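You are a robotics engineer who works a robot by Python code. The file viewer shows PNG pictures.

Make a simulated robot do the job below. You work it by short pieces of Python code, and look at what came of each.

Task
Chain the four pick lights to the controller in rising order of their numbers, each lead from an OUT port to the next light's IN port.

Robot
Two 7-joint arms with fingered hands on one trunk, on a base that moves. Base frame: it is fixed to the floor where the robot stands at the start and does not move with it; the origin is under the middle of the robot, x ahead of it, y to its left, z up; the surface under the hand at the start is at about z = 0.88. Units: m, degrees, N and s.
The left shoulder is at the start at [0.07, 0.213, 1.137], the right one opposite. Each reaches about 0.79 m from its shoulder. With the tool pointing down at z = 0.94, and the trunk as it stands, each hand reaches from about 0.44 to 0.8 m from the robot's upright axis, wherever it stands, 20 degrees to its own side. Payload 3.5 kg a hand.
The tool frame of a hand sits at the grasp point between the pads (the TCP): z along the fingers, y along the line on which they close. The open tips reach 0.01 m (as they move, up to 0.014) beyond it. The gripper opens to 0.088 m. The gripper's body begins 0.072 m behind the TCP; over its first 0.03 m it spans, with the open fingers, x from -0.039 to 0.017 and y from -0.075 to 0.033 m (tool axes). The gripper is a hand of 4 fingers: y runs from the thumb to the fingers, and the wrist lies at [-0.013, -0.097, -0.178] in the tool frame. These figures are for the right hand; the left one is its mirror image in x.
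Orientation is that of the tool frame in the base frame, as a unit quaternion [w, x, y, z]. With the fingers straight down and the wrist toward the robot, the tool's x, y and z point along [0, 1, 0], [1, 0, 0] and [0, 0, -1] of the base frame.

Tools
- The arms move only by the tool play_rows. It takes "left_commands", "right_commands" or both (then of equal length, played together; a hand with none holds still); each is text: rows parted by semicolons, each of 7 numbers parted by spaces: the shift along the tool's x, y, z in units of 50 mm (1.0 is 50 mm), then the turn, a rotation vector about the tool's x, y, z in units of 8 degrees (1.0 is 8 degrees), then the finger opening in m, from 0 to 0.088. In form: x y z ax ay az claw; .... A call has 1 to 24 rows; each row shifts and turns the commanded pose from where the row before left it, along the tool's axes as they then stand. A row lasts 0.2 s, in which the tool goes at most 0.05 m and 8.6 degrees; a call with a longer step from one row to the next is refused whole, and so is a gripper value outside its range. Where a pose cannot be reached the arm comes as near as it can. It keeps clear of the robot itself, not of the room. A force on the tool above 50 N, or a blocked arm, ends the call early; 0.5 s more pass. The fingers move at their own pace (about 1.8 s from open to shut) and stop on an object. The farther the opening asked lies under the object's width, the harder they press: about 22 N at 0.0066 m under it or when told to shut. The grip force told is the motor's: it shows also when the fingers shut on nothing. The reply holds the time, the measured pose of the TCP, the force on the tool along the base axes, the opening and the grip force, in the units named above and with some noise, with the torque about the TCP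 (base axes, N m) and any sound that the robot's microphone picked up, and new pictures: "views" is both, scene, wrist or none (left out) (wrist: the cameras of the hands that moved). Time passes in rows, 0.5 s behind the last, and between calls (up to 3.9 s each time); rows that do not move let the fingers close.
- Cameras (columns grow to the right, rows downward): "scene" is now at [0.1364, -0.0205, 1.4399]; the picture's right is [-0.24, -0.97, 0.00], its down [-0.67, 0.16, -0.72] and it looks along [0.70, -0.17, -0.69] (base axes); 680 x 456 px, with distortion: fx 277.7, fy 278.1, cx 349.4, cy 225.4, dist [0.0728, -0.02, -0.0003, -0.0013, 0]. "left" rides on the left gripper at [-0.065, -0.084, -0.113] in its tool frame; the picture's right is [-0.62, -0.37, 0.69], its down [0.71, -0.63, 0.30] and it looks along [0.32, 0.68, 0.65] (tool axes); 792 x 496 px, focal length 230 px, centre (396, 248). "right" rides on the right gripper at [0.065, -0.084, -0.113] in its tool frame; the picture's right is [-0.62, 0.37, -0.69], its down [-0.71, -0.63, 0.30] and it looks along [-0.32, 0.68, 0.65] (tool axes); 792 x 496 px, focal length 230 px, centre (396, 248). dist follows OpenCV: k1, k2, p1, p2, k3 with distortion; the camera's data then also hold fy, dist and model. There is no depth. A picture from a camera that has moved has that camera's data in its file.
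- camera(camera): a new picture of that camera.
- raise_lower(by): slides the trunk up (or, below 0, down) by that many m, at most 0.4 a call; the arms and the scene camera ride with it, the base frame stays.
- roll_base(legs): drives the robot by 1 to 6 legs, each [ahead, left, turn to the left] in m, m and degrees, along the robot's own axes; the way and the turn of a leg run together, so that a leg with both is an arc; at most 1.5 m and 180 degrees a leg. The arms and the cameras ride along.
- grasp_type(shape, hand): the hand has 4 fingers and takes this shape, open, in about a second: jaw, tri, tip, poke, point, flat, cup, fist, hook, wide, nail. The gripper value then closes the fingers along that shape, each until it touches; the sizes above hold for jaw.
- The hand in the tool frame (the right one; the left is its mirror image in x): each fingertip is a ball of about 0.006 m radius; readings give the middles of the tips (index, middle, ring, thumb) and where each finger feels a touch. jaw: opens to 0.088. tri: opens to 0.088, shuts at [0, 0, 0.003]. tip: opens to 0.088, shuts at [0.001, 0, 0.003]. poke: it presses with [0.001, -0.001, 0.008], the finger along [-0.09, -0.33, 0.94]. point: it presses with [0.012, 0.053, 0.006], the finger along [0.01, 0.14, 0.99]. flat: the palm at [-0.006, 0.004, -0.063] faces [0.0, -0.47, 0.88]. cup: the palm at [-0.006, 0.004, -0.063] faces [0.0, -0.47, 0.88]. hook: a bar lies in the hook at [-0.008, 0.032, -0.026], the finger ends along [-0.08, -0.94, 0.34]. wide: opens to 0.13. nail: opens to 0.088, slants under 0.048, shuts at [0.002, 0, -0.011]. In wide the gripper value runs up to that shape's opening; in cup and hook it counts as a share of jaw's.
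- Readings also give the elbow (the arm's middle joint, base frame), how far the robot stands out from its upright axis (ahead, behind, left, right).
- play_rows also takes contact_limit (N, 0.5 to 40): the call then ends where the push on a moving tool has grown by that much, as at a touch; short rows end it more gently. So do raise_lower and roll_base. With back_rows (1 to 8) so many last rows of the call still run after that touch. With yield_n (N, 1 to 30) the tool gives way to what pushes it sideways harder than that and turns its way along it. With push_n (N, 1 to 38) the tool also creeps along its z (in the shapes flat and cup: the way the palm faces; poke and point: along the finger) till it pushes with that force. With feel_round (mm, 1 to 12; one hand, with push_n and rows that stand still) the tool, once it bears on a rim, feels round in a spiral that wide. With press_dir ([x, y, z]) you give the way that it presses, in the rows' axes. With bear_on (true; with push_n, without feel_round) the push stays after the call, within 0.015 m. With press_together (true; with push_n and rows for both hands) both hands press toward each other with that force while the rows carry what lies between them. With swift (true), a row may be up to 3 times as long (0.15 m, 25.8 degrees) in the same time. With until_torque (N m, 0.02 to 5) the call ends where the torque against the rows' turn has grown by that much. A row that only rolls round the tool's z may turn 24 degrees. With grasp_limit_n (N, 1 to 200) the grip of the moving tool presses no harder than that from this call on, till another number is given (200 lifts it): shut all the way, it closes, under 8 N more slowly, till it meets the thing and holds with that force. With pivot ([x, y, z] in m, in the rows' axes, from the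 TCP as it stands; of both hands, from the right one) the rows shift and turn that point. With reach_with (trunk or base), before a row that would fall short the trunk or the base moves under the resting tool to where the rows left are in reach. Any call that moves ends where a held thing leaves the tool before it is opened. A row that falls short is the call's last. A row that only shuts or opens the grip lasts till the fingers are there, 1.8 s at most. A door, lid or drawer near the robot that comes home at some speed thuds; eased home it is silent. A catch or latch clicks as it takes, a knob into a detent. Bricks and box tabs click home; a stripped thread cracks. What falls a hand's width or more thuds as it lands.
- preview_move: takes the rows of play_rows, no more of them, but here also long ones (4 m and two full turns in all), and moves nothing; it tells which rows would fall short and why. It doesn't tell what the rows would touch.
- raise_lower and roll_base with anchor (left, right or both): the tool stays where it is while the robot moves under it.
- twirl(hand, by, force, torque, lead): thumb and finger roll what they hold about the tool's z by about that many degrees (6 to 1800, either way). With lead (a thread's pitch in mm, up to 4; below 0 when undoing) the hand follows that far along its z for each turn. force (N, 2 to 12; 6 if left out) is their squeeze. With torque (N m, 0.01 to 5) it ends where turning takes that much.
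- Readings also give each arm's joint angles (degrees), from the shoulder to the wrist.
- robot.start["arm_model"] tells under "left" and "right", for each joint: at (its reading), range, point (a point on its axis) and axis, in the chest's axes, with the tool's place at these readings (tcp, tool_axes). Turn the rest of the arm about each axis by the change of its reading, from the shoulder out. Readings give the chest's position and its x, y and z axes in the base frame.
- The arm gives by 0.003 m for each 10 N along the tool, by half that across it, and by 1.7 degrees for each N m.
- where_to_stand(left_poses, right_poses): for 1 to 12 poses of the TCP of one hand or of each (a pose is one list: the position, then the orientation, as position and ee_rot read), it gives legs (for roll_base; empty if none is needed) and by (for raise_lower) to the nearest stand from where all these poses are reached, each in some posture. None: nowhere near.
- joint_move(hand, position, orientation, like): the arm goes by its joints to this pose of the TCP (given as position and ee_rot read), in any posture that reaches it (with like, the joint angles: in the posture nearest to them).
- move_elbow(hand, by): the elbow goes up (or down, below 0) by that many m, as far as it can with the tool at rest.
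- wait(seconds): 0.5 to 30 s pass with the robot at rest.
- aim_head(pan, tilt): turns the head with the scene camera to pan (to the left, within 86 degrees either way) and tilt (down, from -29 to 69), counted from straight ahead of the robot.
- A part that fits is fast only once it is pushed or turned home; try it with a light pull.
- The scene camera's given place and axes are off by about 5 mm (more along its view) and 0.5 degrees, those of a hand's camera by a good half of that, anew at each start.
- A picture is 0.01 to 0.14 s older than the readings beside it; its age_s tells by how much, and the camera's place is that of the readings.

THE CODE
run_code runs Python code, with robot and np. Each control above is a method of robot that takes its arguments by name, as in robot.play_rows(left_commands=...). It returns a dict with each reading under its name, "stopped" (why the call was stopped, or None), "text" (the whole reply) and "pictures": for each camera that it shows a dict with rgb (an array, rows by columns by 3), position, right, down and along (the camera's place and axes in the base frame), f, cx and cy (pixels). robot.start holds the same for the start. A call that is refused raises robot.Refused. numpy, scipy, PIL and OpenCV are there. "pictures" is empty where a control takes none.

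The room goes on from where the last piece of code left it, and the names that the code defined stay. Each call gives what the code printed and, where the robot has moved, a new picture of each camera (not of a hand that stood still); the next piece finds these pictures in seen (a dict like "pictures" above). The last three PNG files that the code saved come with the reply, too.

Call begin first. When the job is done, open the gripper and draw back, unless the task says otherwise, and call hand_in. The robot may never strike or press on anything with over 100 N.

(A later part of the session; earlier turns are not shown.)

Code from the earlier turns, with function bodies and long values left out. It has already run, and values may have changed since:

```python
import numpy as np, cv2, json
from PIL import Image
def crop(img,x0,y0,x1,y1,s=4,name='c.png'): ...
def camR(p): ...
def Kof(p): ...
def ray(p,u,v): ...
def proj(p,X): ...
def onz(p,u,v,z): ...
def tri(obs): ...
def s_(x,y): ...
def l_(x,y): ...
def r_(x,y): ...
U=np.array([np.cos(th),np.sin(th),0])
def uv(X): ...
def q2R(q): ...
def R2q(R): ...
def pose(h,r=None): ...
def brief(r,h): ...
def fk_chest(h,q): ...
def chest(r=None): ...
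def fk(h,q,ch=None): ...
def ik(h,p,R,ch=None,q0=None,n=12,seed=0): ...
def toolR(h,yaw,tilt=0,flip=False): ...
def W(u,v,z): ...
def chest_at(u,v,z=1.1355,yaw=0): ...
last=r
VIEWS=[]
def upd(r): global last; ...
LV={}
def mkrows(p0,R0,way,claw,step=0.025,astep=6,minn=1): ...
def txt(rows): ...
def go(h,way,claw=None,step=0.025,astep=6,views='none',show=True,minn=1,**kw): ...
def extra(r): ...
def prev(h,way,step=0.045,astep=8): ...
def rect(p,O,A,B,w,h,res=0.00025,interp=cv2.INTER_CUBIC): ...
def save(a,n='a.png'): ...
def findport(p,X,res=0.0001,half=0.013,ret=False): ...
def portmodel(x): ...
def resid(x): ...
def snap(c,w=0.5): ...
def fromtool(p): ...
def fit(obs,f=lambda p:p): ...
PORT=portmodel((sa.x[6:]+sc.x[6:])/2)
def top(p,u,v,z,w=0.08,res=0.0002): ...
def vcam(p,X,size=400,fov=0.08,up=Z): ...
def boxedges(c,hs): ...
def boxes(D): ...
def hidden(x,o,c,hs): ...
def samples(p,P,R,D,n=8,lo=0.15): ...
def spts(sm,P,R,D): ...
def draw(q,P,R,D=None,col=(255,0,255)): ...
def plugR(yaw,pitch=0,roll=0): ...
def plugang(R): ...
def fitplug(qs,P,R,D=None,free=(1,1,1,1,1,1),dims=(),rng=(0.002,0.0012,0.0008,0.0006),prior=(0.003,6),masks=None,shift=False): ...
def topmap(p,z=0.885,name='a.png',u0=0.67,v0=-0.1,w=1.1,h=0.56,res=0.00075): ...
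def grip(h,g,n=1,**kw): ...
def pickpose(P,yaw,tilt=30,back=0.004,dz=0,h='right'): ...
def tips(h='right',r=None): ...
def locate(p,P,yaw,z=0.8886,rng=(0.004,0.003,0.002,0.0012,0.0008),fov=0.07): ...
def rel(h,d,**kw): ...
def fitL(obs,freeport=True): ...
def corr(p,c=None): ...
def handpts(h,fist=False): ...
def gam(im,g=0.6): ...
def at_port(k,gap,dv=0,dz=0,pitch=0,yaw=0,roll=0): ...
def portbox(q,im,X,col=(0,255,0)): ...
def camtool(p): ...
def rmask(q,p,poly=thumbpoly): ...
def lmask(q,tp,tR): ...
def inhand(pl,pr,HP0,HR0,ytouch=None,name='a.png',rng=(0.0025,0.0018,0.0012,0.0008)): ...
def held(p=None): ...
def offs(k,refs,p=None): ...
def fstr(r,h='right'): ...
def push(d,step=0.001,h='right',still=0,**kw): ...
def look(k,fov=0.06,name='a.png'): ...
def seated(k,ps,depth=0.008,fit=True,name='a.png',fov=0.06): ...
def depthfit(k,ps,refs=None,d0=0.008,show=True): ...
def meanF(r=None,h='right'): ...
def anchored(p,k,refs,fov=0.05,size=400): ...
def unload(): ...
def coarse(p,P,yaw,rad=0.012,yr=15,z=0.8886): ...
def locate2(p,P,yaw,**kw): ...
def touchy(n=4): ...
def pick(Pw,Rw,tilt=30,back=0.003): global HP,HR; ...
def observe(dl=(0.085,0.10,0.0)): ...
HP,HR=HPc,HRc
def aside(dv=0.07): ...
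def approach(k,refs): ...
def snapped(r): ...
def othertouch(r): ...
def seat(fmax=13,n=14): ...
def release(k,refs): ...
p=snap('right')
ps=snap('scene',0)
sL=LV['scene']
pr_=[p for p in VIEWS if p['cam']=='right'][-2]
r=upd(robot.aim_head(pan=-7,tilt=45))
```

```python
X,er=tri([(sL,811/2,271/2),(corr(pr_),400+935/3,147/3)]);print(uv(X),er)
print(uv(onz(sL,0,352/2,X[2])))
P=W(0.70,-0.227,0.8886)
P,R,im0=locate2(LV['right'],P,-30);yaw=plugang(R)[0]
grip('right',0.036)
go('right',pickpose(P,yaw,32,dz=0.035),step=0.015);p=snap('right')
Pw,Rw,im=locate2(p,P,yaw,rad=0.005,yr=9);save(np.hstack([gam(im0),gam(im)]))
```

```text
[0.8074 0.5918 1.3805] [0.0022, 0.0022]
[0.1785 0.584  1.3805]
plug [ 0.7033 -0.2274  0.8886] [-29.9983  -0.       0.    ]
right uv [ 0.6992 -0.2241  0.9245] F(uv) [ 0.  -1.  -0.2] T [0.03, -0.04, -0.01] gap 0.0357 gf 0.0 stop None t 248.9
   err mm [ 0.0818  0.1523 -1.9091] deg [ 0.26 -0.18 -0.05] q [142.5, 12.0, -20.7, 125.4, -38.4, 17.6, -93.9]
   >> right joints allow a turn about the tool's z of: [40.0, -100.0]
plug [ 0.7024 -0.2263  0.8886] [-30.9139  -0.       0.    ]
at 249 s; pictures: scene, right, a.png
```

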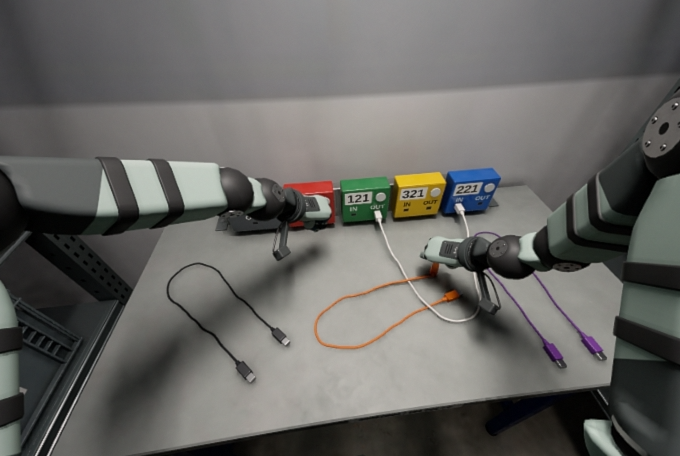

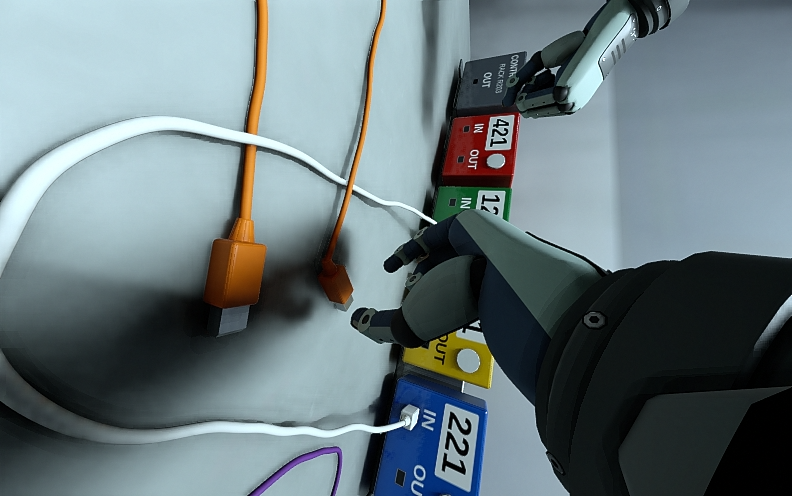

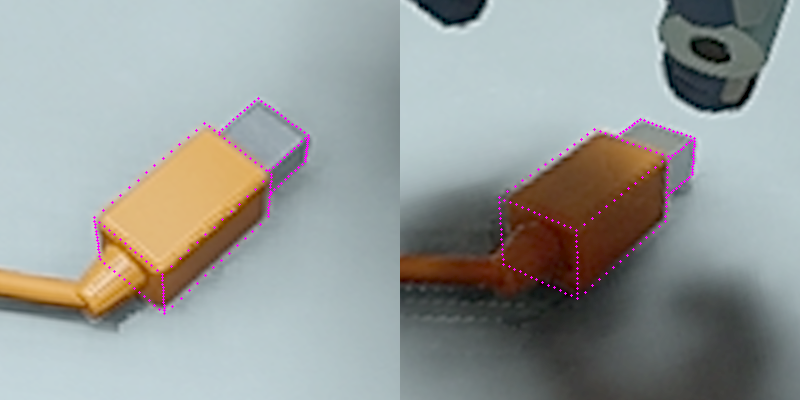

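```python
go('left',(W(0.79,0.13,1.0),toolR('left',10,25)),show=False)
pick(Pw,Rw,tilt=32,back=0.004)
go('right',[(W(0.73,-0.16,0.975),toolR('right',-20,32)),(W(0.74,-0.02,0.965),toolR('right',0,32))],step=0.012,astep=4)
observe()
print(last['stands out'])
pl=snap('left');pr=snap('right',0);a=touchy()
HPc,HRc,HPl=inhand(pl,pr,HP,HR,ytouch=a[:,1].mean())
```

```text
right uv [ 0.6985 -0.2233  0.893 ] F(uv) [0.2 0.3 0. ] T [-0.03, -0.02, -0.02] gap 0.0357 gf 0.0 stop None t 252.4
   err mm [ 0.1499 -0.2535  0.7909] deg [-0.19  0.29 -0.03] q [136.4, 13.0, -18.8, 124.0, -38.3, 22.3, -95.1]
   >> right joints allow a turn about the tool's z of: [40.0, -100.0]
right uv [ 0.6968 -0.2236  0.8933] F(uv) [-0.8 -0.5 -0.1] T [0.01, -0.01, 0.0] gap 0.0116 gf 21.8 stop None t 255.3
   >> left_mean force: [-0.08, -0.09, 0.03]
   >> right_mean force: [-0.03, 0.06, -0.08]
   >> right_touch: [[0.0004, 0.0079, 0.003], -, -, [0.0003, -0.008, 0.002]]
   >> right joints allow a turn about the tool's z of: [40.0, -100.0]
HP [-2.7713  0.5858  7.2567]
moved [ 1.6  0.5 49.9] nose [ 0.726  -0.239   0.9385] F [-0.2  0.1 -0.3] T [0.03, 0.02, -0.02] gap 0.0116 
   >> right_touch: [[0.0009, 0.0082, 0.0031], -, -, [-0.0003, -0.0073, 0.0017]]
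right uv [ 0.7412 -0.0207  0.9647] F(uv) [ 0.7  0.1 -0.6] T [-0.03, -0.02, -0.01] gap 0.0116 gf 21.8 stop None t 262.1
   err mm [ 1.1509 -0.731  -0.3   ] deg [-0.02 -0.22 -0.04] q [140.9, -4.9, -0.6, 108.3, -38.8, 2.8, -86.2]
   >> right_touch: [[0.0013, 0.0085, 0.003], -, -, [-0.0003, -0.008, 0.0037]]
   >> right joints allow a turn about the tool's z of: [60.0, -60.0]
left uv [0.8249 0.0794 0.966 ] F(uv) [ 1.  -0.2 -0.4] T [-0.01, -0.02, -0.01] gap 0.0 gf 0.0 stop None t 263.6
   err mm [-0.1302 -0.4326  1.    ] deg [ 0.04  0.13 -0.04] q [121.5, 16.0, 35.7, 79.1, 0.8, -25.6, -99.6]
   >> right_touch: [[0.0015, 0.0074, 0.0028], -, -, [-0.0004, -0.0078, 0.0018]]
   >> left joints allow a turn about the tool's z of: [80.0, -150.0]
[0.643, 0.265, 0.352, 0.27]
touch [[1.0, 7.9, 2.7], [0.1, -7.9, 1.8]]
before [-2.7713  0.5858  7.2567] [-0.2166  0.3784  0.0503] 
left fit [-3.0882 -0.8953  5.9452] [-1.1889 -0.588   0.1364] 
right fit [-2.7336 -0.025   5.7674]
at 266 s; pictures: scene, right, left, a.png
```

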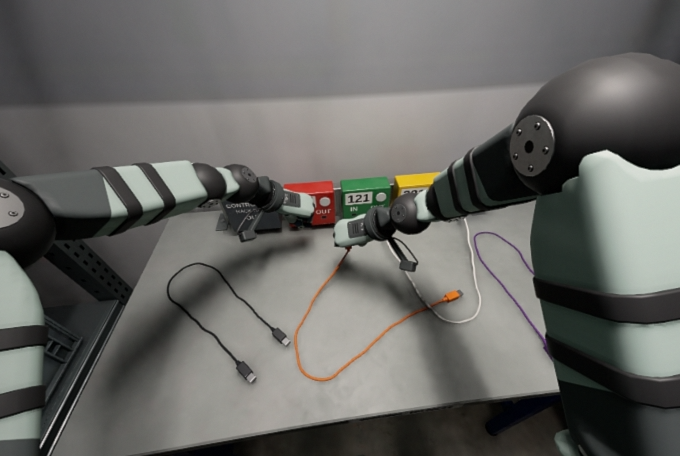

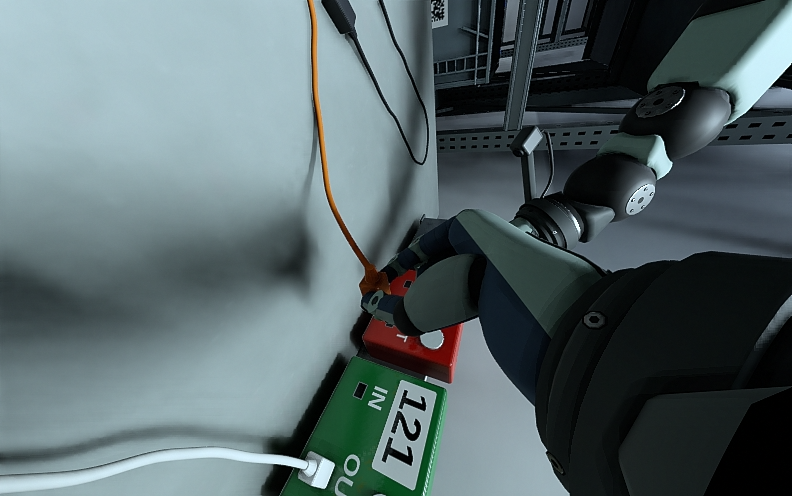

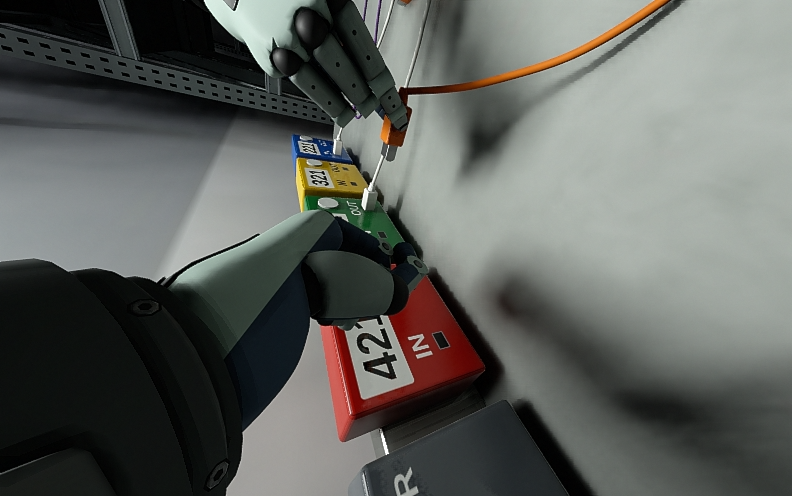

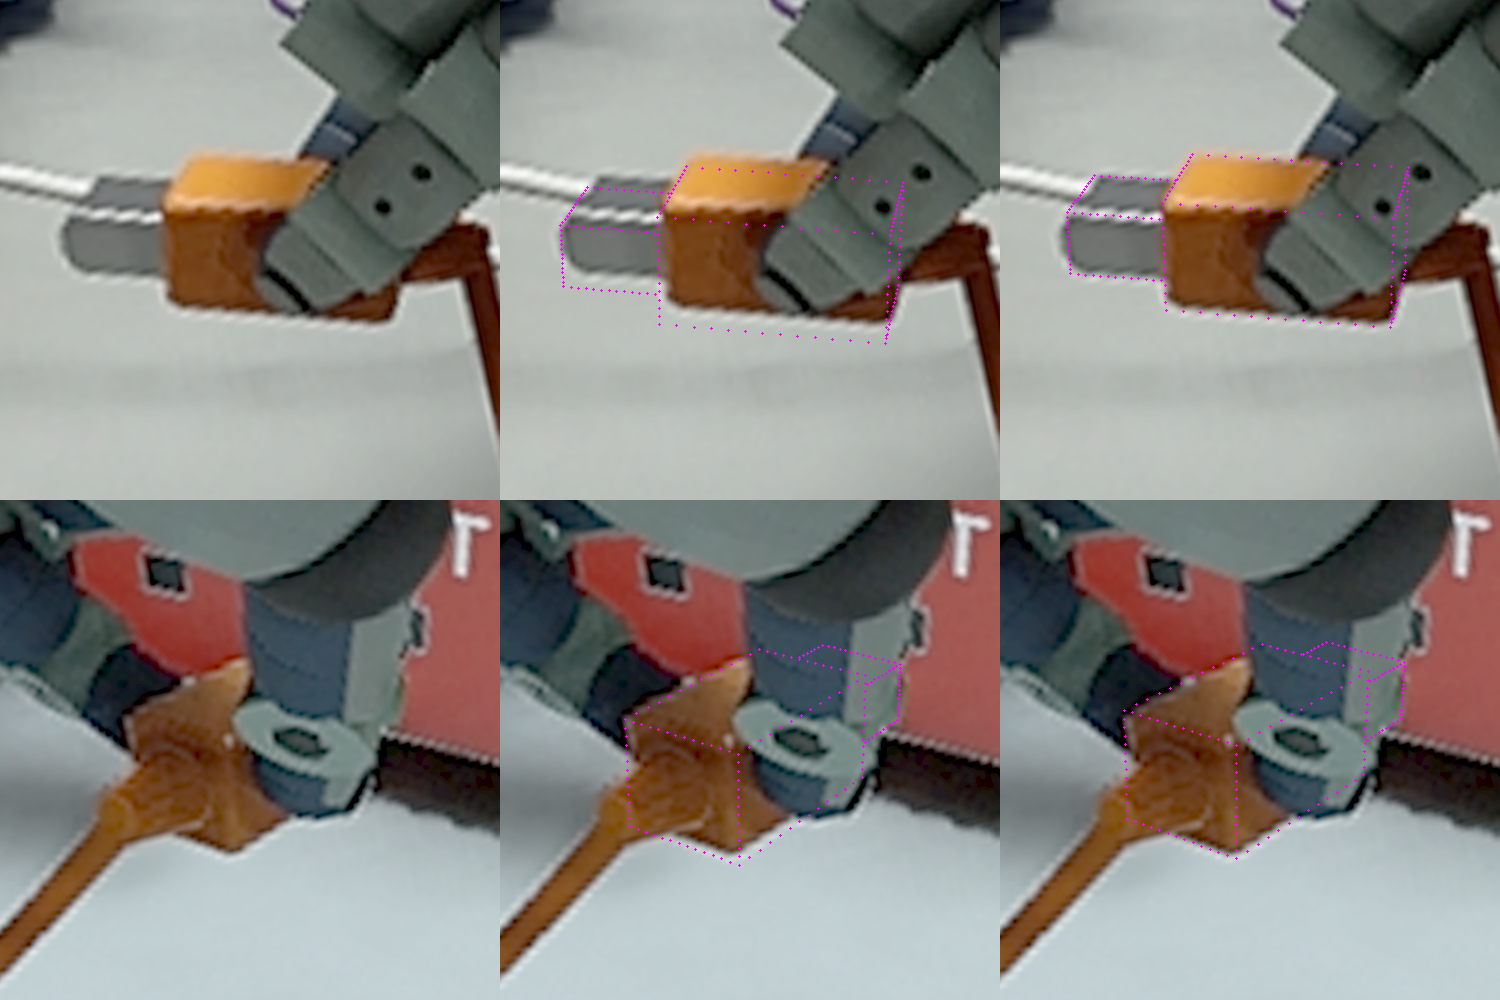

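```python
HP,HR=HPc,HRc
go('left',[(W(0.78,0.13,1.05),toolR('left',20,25)),(W(0.72,0.18,1.10),toolR('left',60,20))])
print(last['stands out'],uv(np.array(last['left_elbow'])))
if last['stands out'][2]<0.39:
    r=upd(robot.roll_base(legs=[[0,0.11,0]]));print(r['stopped'],uv(np.array(r['chest position'])),r['stands out']);extra(r)
    prev('right',[at_port('421in',0.03,dz=0.004),at_port('421in',-0.02)])
```

```text
left uv [0.7208 0.18   1.0998] F(uv) [-0.8 -0.1  0.3] T [0.0, 0.02, 0.01] gap 0.0 gf 0.1 stop None t 269.0
   err mm [ 0.8378 -0.0104 -0.2   ] deg [-0.29  0.07 -0.36] q [157.2, 22.2, 39.2, 112.3, 40.5, -9.1, -42.4]
   >> right_touch: [[0.0005, 0.0081, 0.0034], -, -, [-0.0003, -0.0081, 0.0016]]
   >> left joints allow a turn about the tool's z of: [170.0, -90.0]
[0.555, 0.265, 0.379, 0.27] [0.3977 0.3388 1.3844]
None [0.2041 0.1438 1.1351] [0.555, 0.265, 0.38, 0.268]
   >> right_touch: [[0.0007, 0.0081, 0.0027], -, -, [0.0002, -0.0072, 0.0021]]
every row is in reach
right fingertips at the last pose, as now bent (base frame): [[0.87, -0.003, 0.929], [0.847, -0.014, 0.977], [0.856, -0.017, 0.989], [0.868, -0.025, 0.93]]
at 271 s; pictures: scene, right, left
```

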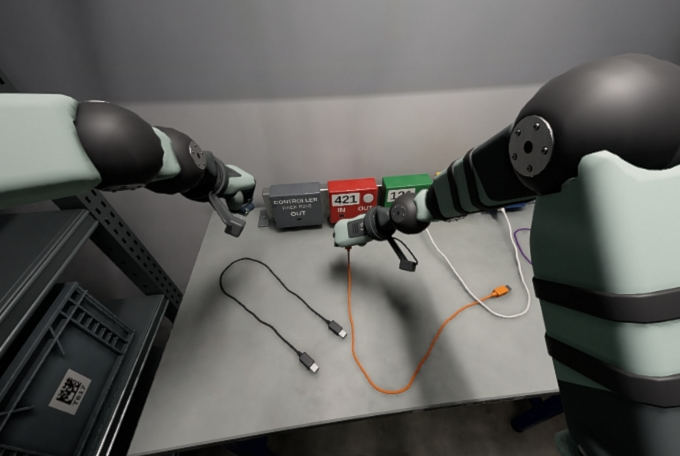

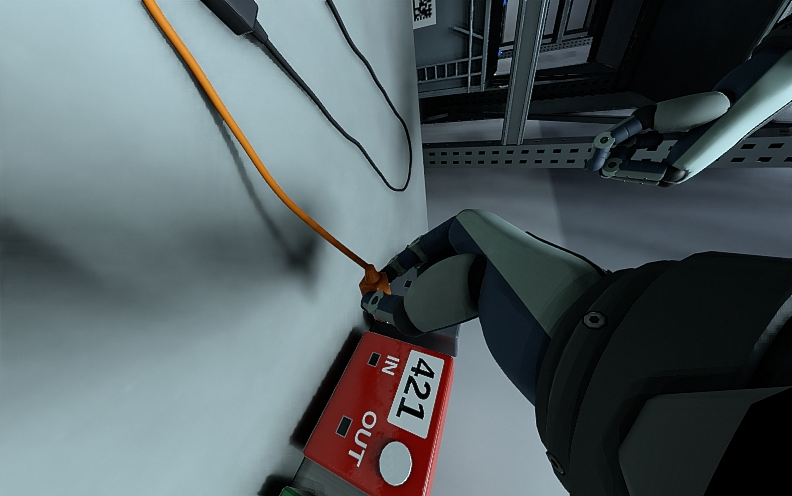

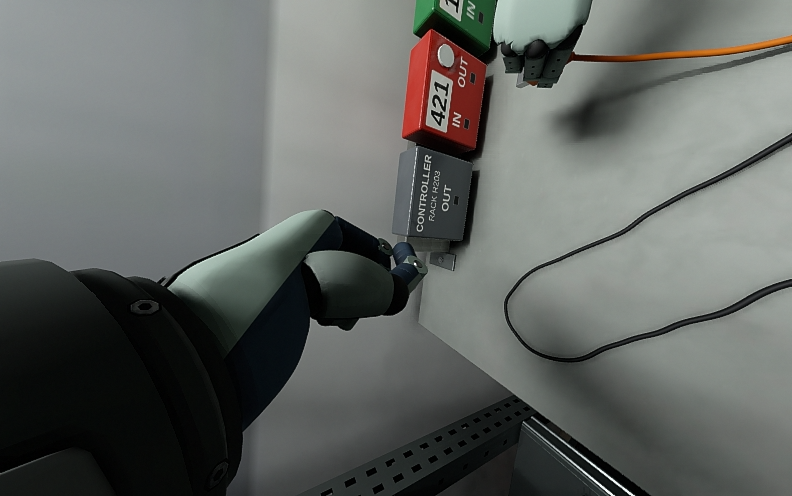

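```python
p=corr(snap('right'))
for k in ('421in','421out'): print(k,uv(findport(p,PORT[k])-PORT[k])*1000)
e=approach('421in',['421out'])
r=push((-e[0]+0.009,0,0),step=0.001,contact_limit=4)
e=offs('421in',['421out'])
def rlook(k,name='a.png'):
    pr=LV['right'];P,R=held(pr);q=vcam(corr(pr),PORT[k]-0.012*U,600,0.06);q['rgb']=gam(q['rgb'],0.6)
    save(np.hstack([q['rgb'],portbox(q,draw(q,P,R),PORT[k])]),name)
rlook('421in')
```

```text
421in [-0.    0.35 -1.05]
421out [ 0.    0.05 -0.75]
right uv [0.8351 0.0944 0.9323] F(uv) [ 0.1 -0.4 -0.1] T [-0.01, 0.04, 0.02] gap 0.0116 gf 22.0 stop None t 274.3
   err mm [-1.6701  2.1913  0.1016] deg [-0.12 -0.2  -0.13] q [123.1, -3.1, 0.0, 78.8, -37.5, -7.3, -81.4]
   >> right_touch: [[0.0008, 0.0082, 0.0024], -, -, [0.0005, -0.0079, 0.0021]]
   >> right joints allow a turn about the tool's z of: [170.0, -160.0]
nose-port mm: picture [-6.92  0.09  0.09] reading [-8.77  2.2   0.12] port shift [ 0.    2.05 -0.05] ang [-0.08  0.1  -0.05]
moved [10.4 -1.2  0.3] nose [0.8765 0.0933 0.9291] F [-2.1  0.8  0.6] T [-0.02, 0.01, 0.02] gap 0.012 stopped in row 14 (right hand): the force on the tool change
   >> right_touch: [[0.0012, 0.0082, 0.003], -, -, [0.0009, -0.0077, 0.0018]]
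nose-port mm: picture [ 3.03 -0.06 -0.05] reading [1.64 1.18 0.36] port shift [-0.    1.25  1.95] ang [ 0.01  0.15 -0.04]
at 279 s; pictures: scene, right, a.png
```

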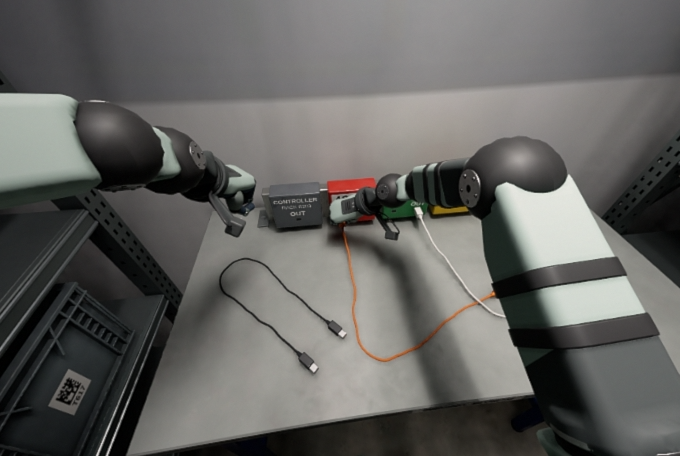

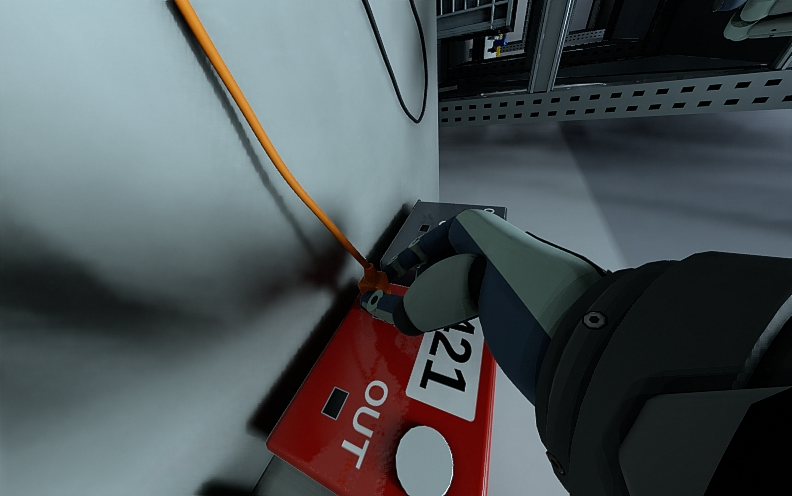

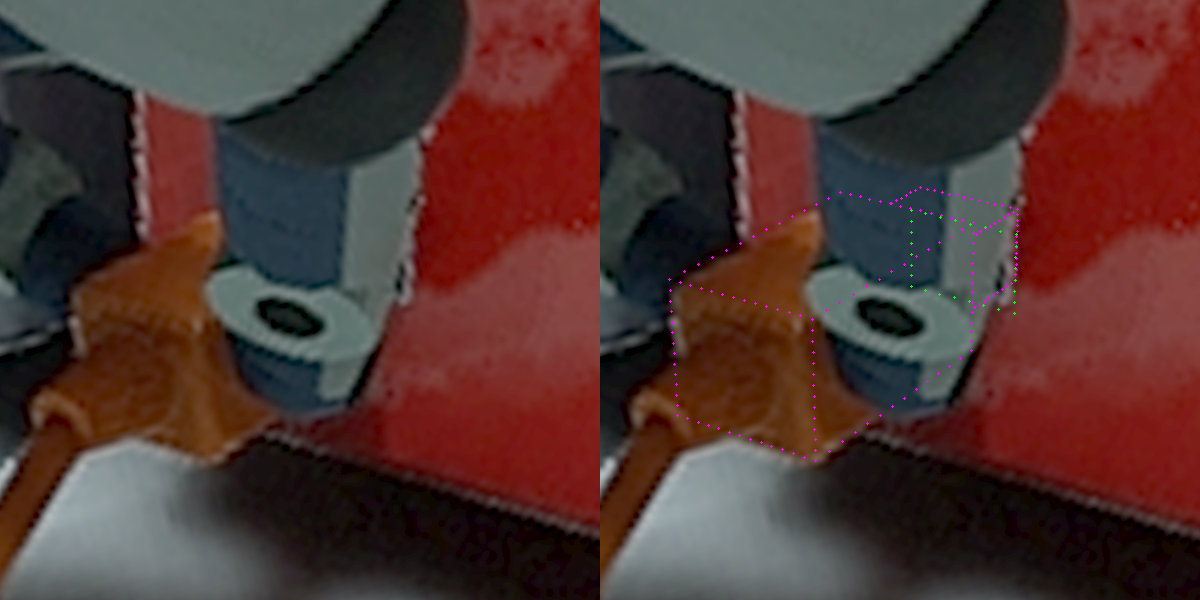

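```python
for i in range(3):
    r=push((0.0015,0,0),step=0.002,still=3)
    if meanF()[0]<-6: break
e=offs('421in',['421out']);rlook('421in')
```

```text
moved [0.2 0.1 0.4] nose [0.8767 0.0935 0.9296] F [-3.6  0.3 -0.4] T [0.01, 0.0, 0.01] gap 0.012 
   >> right_mean force: [-2.74, 0.74, 0.39]
   >> right_touch: [[0.0014, 0.0086, 0.0036], -, -, [0.0004, -0.0079, 0.0015]]
moved [ 3.  -1.4 -0.5] nose [0.8797 0.0921 0.9292] F [-3.9 -0.2  1.1] T [0.0, 0.02, 0.0] gap 0.012 
   >> right_mean force: [-4.04, -0.04, 0.27]
   >> right_touch: [[0.0005, 0.0073, 0.0032], -, -, [0.0005, -0.0081, 0.0019]]
moved [-0.4  0.6  1.5] nose [0.8793 0.0925 0.9305] F [-5.2 -0.7 -0.4] T [0.01, 0.0, -0.02] gap 0.012 
   >> right_mean force: [-5.23, 0.14, 0.46]
   >> right_touch: [[0.0012, 0.0083, 0.0023], -, -, [0.0006, -0.008, 0.002]]
nose-port mm: picture [5.89 0.21 1.03] reading [4.45 0.3  1.7 ] port shift [-0.    0.55  0.95] ang [-0.1   0.02 -0.03]
at 282 s; pictures: scene, a.png
```

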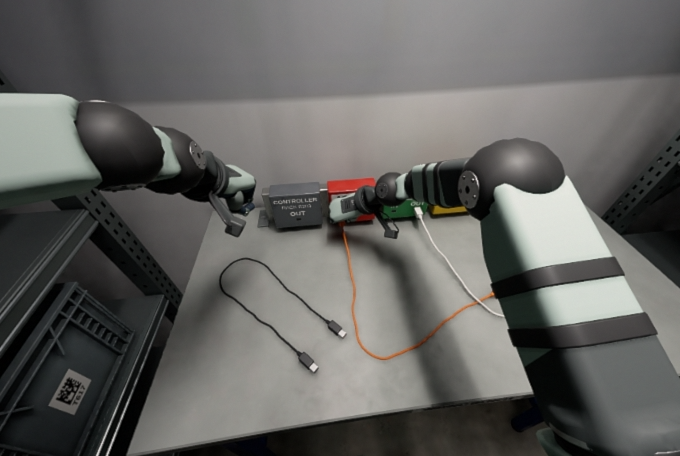

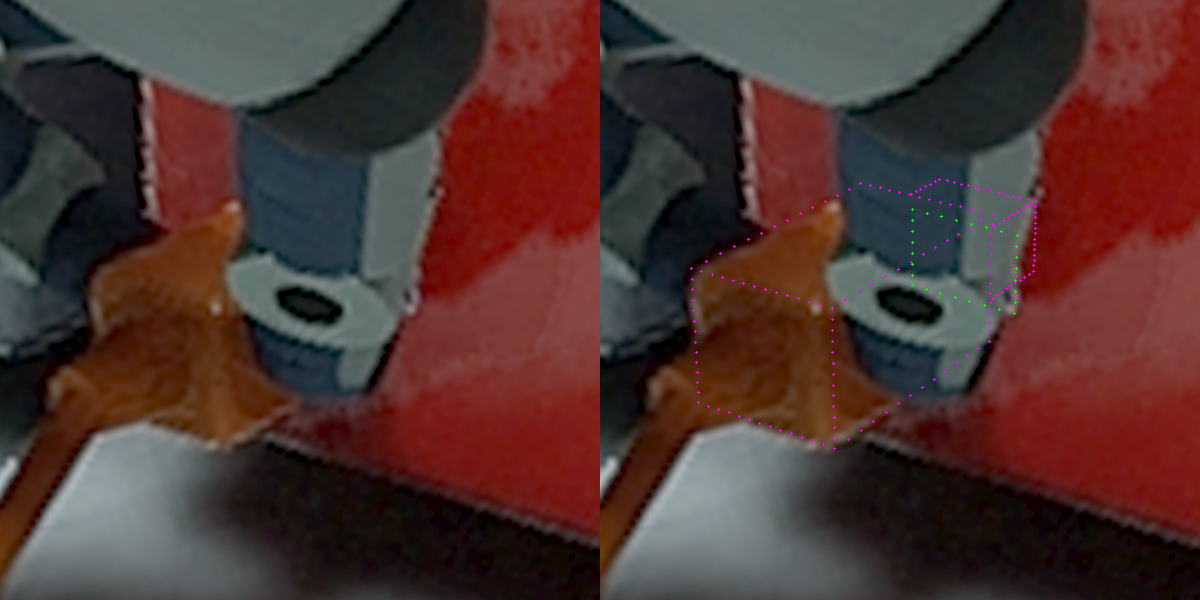

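```python
ok=seat();print(ok)
e=offs('421in',['421out'])
if ok: release('421in',['421out'])
else: rlook('421in')
```

```text
moved [ 1.   1.4 -1. ] nose [0.8803 0.094  0.9295] F [-6.3  0.5  0.1] T [-0.02, 0.0, -0.02] gap 0.012 
   >> right_mean force: [-6.66, 0.63, 0.58]
   >> right_touch: [[0.0013, 0.008, 0.0024], -, -, [0.0011, -0.0086, 0.0017]]
moved [ 0.8 -0.5  0.5] nose [0.8811 0.0936 0.93  ] F [-9.  -0.9  1.3] T [0.01, 0.0, -0.02] gap 0.012 
   >> right_mean force: [-8.53, 0.46, 0.82]
   >> right_touch: [[0.0002, 0.0076, 0.0037], -, -, [0.0006, -0.0084, 0.0016]]
moved [-0.6 -0.1  0.3] nose [0.8805 0.0935 0.9303] F [-9.5 -0.7  1.5] T [-0.01, 0.03, -0.01] gap 0.0121 
   >> right_mean force: [-9.14, 0.27, 0.82]
   >> right_touch: [[0.0018, 0.0084, 0.0029], -, -, [0.0002, -0.0082, 0.0022]]
moved [ 2.4  1.3 -0.6] nose [0.8828 0.0949 0.9297] F [-11.6   0.2   0.9] T [0.0, 0.03, -0.01] gap 0.0122 
   >> right_mean force: [-11.98, 0.92, 1.16]
   >> right_touch: [[0.0013, 0.008, 0.0028], -, -, [0.0011, -0.0082, 0.0016]]
moved [ 3.  -1.5  0.2] nose [0.8858 0.0932 0.9299] F [-9.3 -1.7  0.7] T [0.03, 0.04, -0.06] gap 0.012 
   >> right_mean force: [-9.03, 0.26, 0.81]
   >> right_touch: [[0.0019, 0.0077, 0.0033], -, -, [0.0011, -0.0071, 0.0018]]
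   >> heard: snap
True
nose-port mm: picture [12.64  0.19  0.66] reading [11.03  0.81  1.08] port shift [0.   0.65 0.85] ang [-0.09 -0.05 -0.02]
moved [-2.4 -0.6 -0.1] nose [0.8834 0.0925 0.93  ] F [ 0.7 -1.5 -0.2] T [0.03, 0.01, -0.06] gap 0.0115 
   >> right_mean force: [-0.9, -1.08, -1.05]
   >> right_touch: [[0.0011, 0.008, 0.0032], -, -, [-0.0006, -0.0084, 0.0017]]
right uv [0.8538 0.0934 0.9326] F(uv) [-0.8  0.1 -0.6] T [0.03, 0.0, 0.0] gap 0.0301 gf 0.1 stop None t 290.2
   >> left_mean force: [0.04, -0.2, -0.05]
   >> right_mean force: [-0.15, -0.32, -0.2]
   >> right joints allow a turn about the tool's z of: [160.0, -100.0]
moved [-12.1   0.2   3.3] nose [0.8727 0.0936 0.9326] F [ 0.1 -0.4 -0.2] T [0.01, -0.01, 0.01] gap 0.0301 
moved [-8.8  0.2 35.3] nose [0.8639 0.094  0.9679] F [-0.7 -0.1 -0.3] T [-0.01, -0.03, -0.03] gap 0.0301 
421in nose depth, dv, dz (mm) [11.3 -0.3 -0.2]
at 293 s; pictures: scene, right, a.png
```

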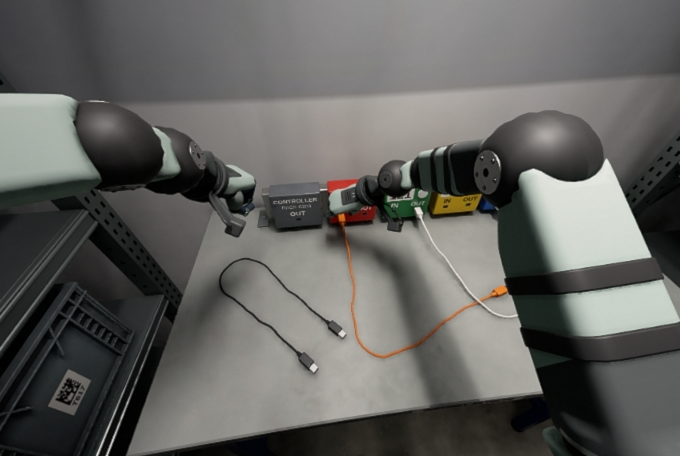

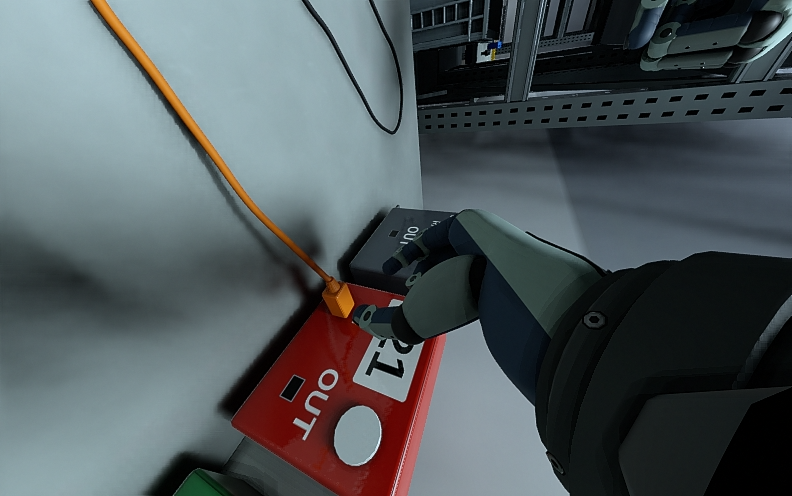

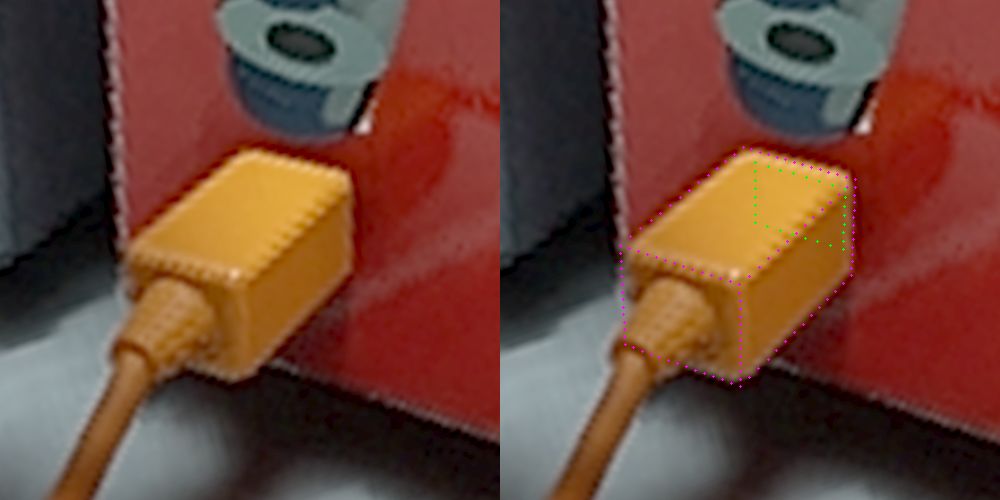

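```python
go('right',(W(0.76,0.04,1.02),toolR('right',-20,30)),show=False)
r=upd(robot.roll_base(legs=[[-0.03,-0.19,0]]));print(r['stopped'],uv(np.array(r['chest position'])),r['stands out']);extra(r)
P=W(0.63,-0.24,0.8886)
prev('right',[pickpose(P,-72,32,dz=0.05),pickpose(P,-72,32,dz=0.0)])
topmap(LV['scene'],name='b.png')
```

```text
None [ 0.1748 -0.0478  1.1334] [0.585, 0.265, 0.377, 0.27]
every row is in reach
right fingertips at the last pose, as now bent (base frame): [[0.617, -0.308, 0.889], [0.59, -0.296, 0.929], [0.589, -0.304, 0.942], [0.575, -0.316, 0.889]]
at 296 s; pictures: scene, right, left, b.png
```

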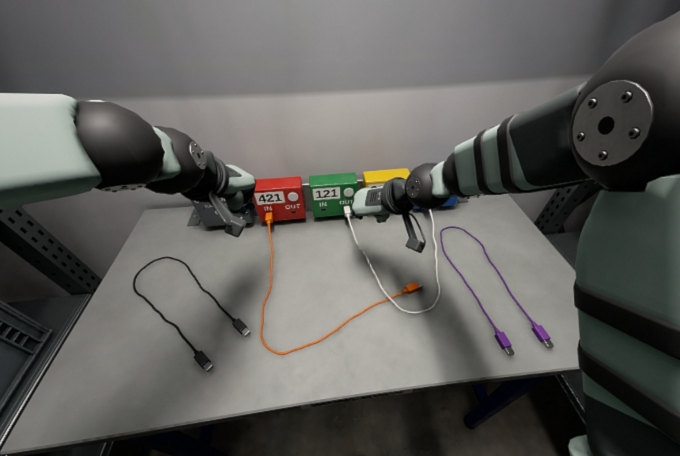

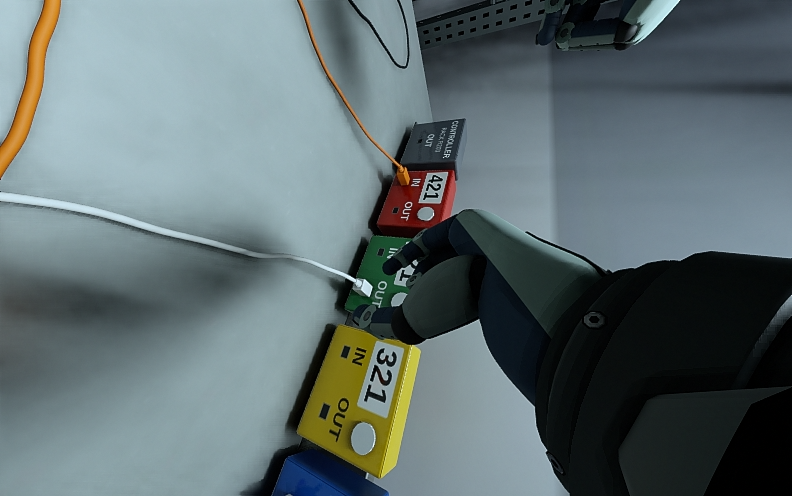

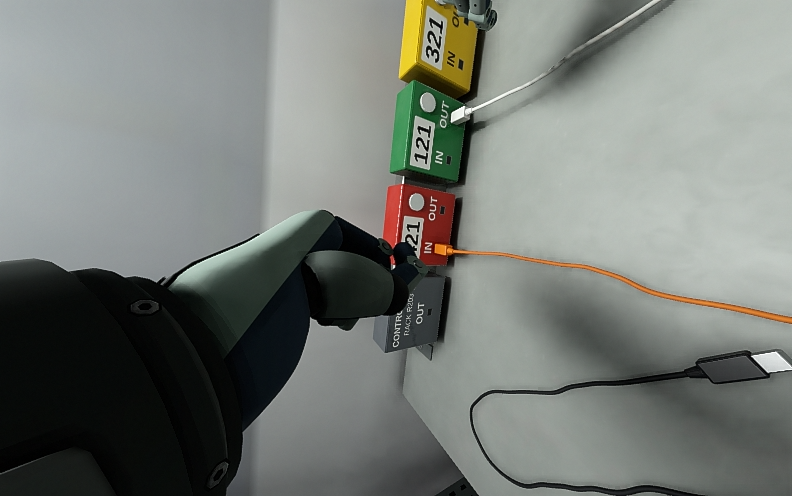

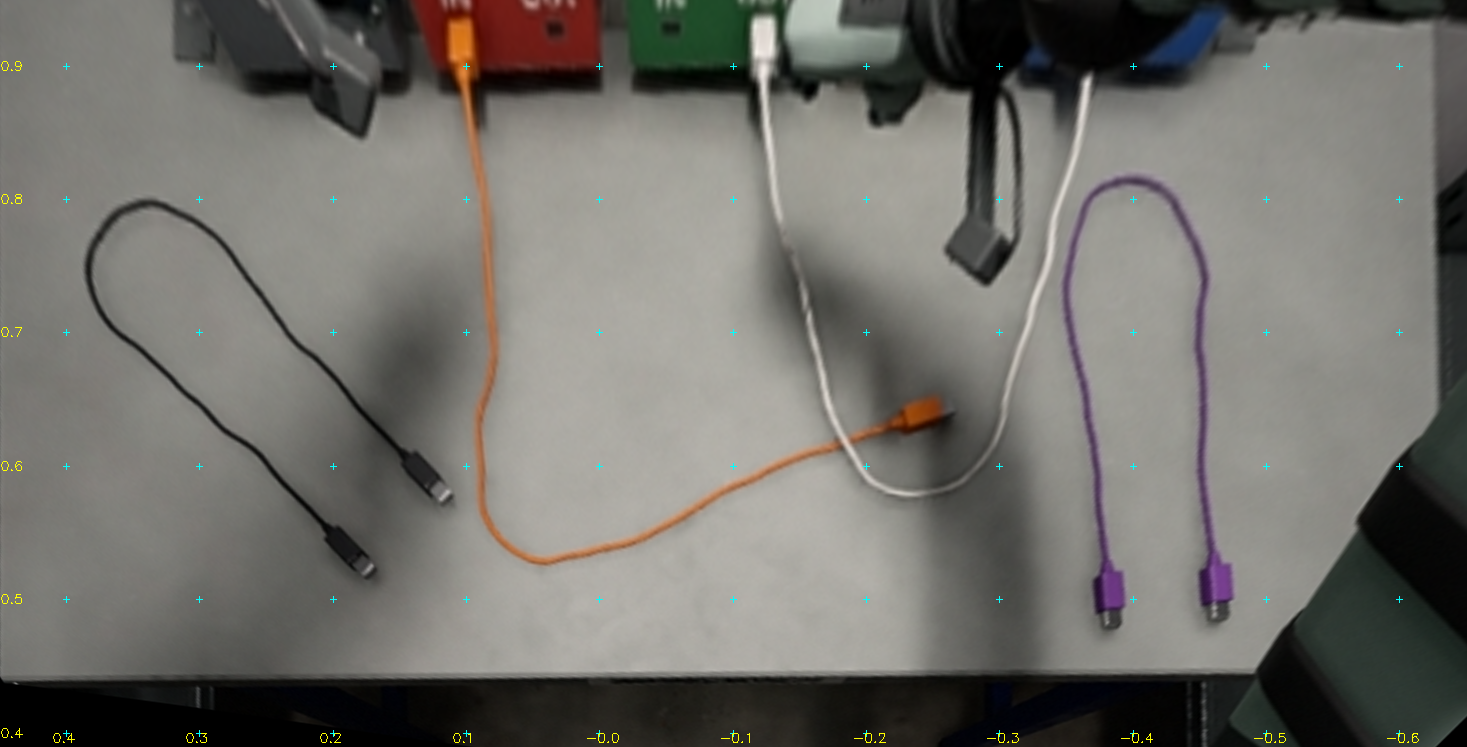

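```python
grip('right',0.036)
P=W(0.629,-0.239,0.8886)
go('right',[(W(0.68,-0.22,0.99),toolR('right',-50,32)),pickpose(P,-74,33,dz=0.035)],step=0.015);p=snap('right')
Pw,Rw,im=locate2(p,P,-74,rad=0.008,yr=12);save(gam(im))
```

```text
right uv [ 0.6299 -0.2344  0.926 ] F(uv) [0.4 0.2 0.1] T [0.0, -0.05, -0.01] gap 0.0353 gf 0.0 stop None t 300.2
   err mm [ 1.6239 -0.5921 -0.3883] deg [0.36 0.1  0.37] q [144.3, -10.3, 23.8, 133.5, 40.3, 24.5, 1.7]
   >> right joints allow a turn about the tool's z of: [0.0, -150.0]
plug [ 0.6278 -0.2375  0.8886] [-73.0576  -0.       0.    ]
at 301 s; pictures: scene, right, a.png
```

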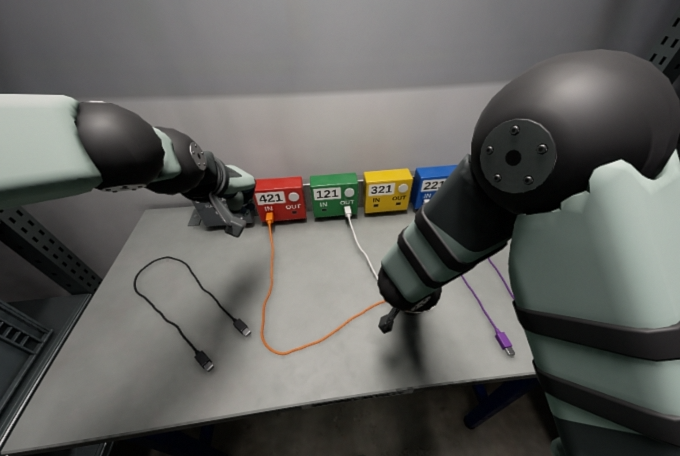

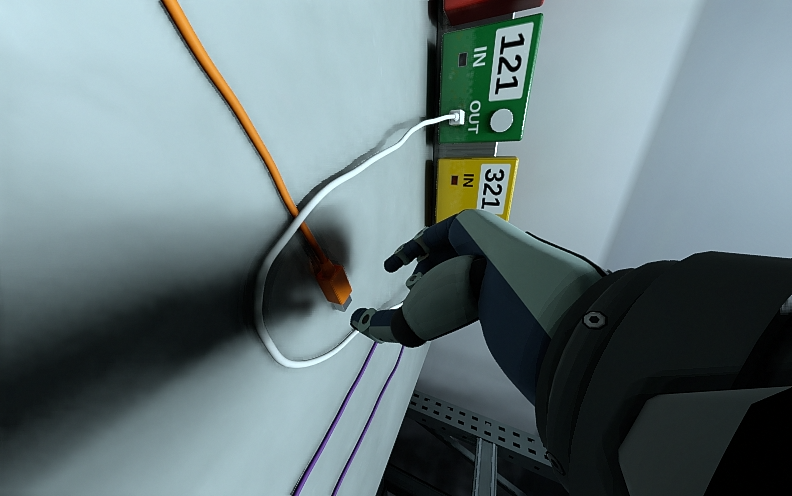

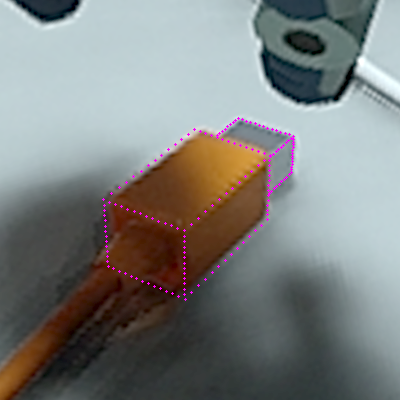

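```python
def pick(Pw,Rw,tilt=30,back=0.003,lift=0.05):
    global HP,HR
    yaw=plugang(Rw)[0]
    r=go('right',pickpose(Pw,yaw,tilt,back=back,dz=0.0003),step=0.005,contact_limit=2.5)
    r=grip('right',0.022,1);r=grip('right',0.0,3);brief(r,'right');extra(r)
    p,R=pose('right');HP=R.T@(Pw-p);HR=toolR('right',yaw,tilt).T@Rw
    print('HP',HP*1000)
    push((0,0,lift),step=0.008)
pick(Pw,Rw,tilt=33,back=0.0045,lift=0.015)
go('right',[(W(0.68,-0.255,0.925),toolR('right',-40,33)),(W(0.735,-0.26,0.955),toolR('right',0,33))],step=0.01,astep=4,contact_limit=5)
go('left',[(W(0.76,0.0,1.04),toolR('left',20,25))],show=False)
observe()
pl=snap('left');pr=snap('right',0);a=touchy()
HPc,HRc,HPl=inhand(pl,pr,HP,HR,ytouch=a[:,1].mean())
```

```text
right uv [ 0.6284 -0.2311  0.8924] F(uv) [ 0.3  0.4 -1.1] T [0.03, -0.01, 0.02] gap 0.0353 gf 0.1 stop None t 302.6
   err mm [1.5434 0.7054 0.7117] deg [-0.06 -0.01 -0.55] q [135.7, -10.9, 24.7, 131.6, 46.3, 29.2, 5.8]
   >> right joints allow a turn about the tool's z of: [10.0, -150.0]
right uv [ 0.6283 -0.2312  0.8924] F(uv) [-0.3 -0.2 -0.2] T [0.01, 0.0, 0.02] gap 0.0126 gf 22.2 stop None t 305.5
   >> left_mean force: [-0.1, 0.03, -0.06]
   >> right_mean force: [0.11, 0.05, 0.04]
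   >> right_touch: [[0.0013, 0.0076, 0.003], -, -, [-0.0003, -0.0078, 0.0018]]
   >> right joints allow a turn about the tool's z of: [10.0, -150.0]
HP [-2.9372 -2.2267  6.4462]
moved [-1.5 -1.5 14. ] nose [ 0.6335 -0.2636  0.9026] F [ 0.6 -0.5 -0.2] T [0.01, 0.03, -0.01] gap 0.0126 
   >> right_touch: [[0.0011, 0.0081, 0.0035], -, -, [0.0006, -0.0079, 0.002]]
right uv [ 0.7364 -0.2605  0.9546] F(uv) [ 0.5  0.3 -0.2] T [0.05, -0.03, -0.04] gap 0.0126 gf 21.7 stop None t 311.8
   err mm [ 1.4354 -0.4928 -0.4   ] deg [-0.22  0.18  0.11] q [137.9, 32.9, 6.0, 101.5, -18.8, -18.9, -115.0]
   >> right_touch: [[0.0017, 0.008, 0.0029], -, -, [0.0011, -0.0079, 0.0022]]
   >> right joints allow a turn about the tool's z of: [90.0, -100.0]
left uv [ 0.8233 -0.1588  0.9639] F(uv) [-0.1  0.8  0. ] T [-0.01, 0.0, 0.02] gap 0.0 gf 0.0 stop None t 317.5
   err mm [-1.7166  2.4663 -1.1   ] deg [0.02 0.13 0.07] q [109.9, -10.2, 39.0, 47.3, 3.3, -32.5, -87.2]
   >> right_touch: [[0.0015, 0.0087, 0.0029], -, -, [0.0001, -0.0085, 0.002]]
   >> left joints allow a turn about the tool's z of: [10.0, -120.0]
touch [[1.0, 8.0, 2.6], [1.0, -7.8, 1.8]]
before [-2.9372 -2.2267  6.4462] [-0.0999 -0.0124 -0.2371] 
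left fit [-4.7001  0.3478  4.446 ] [ 0.3655  1.9936 -4.0981] 
right fit [-2.4276  0.1125  4.8255]
at 320 s; pictures: scene, right, left, a.png
```

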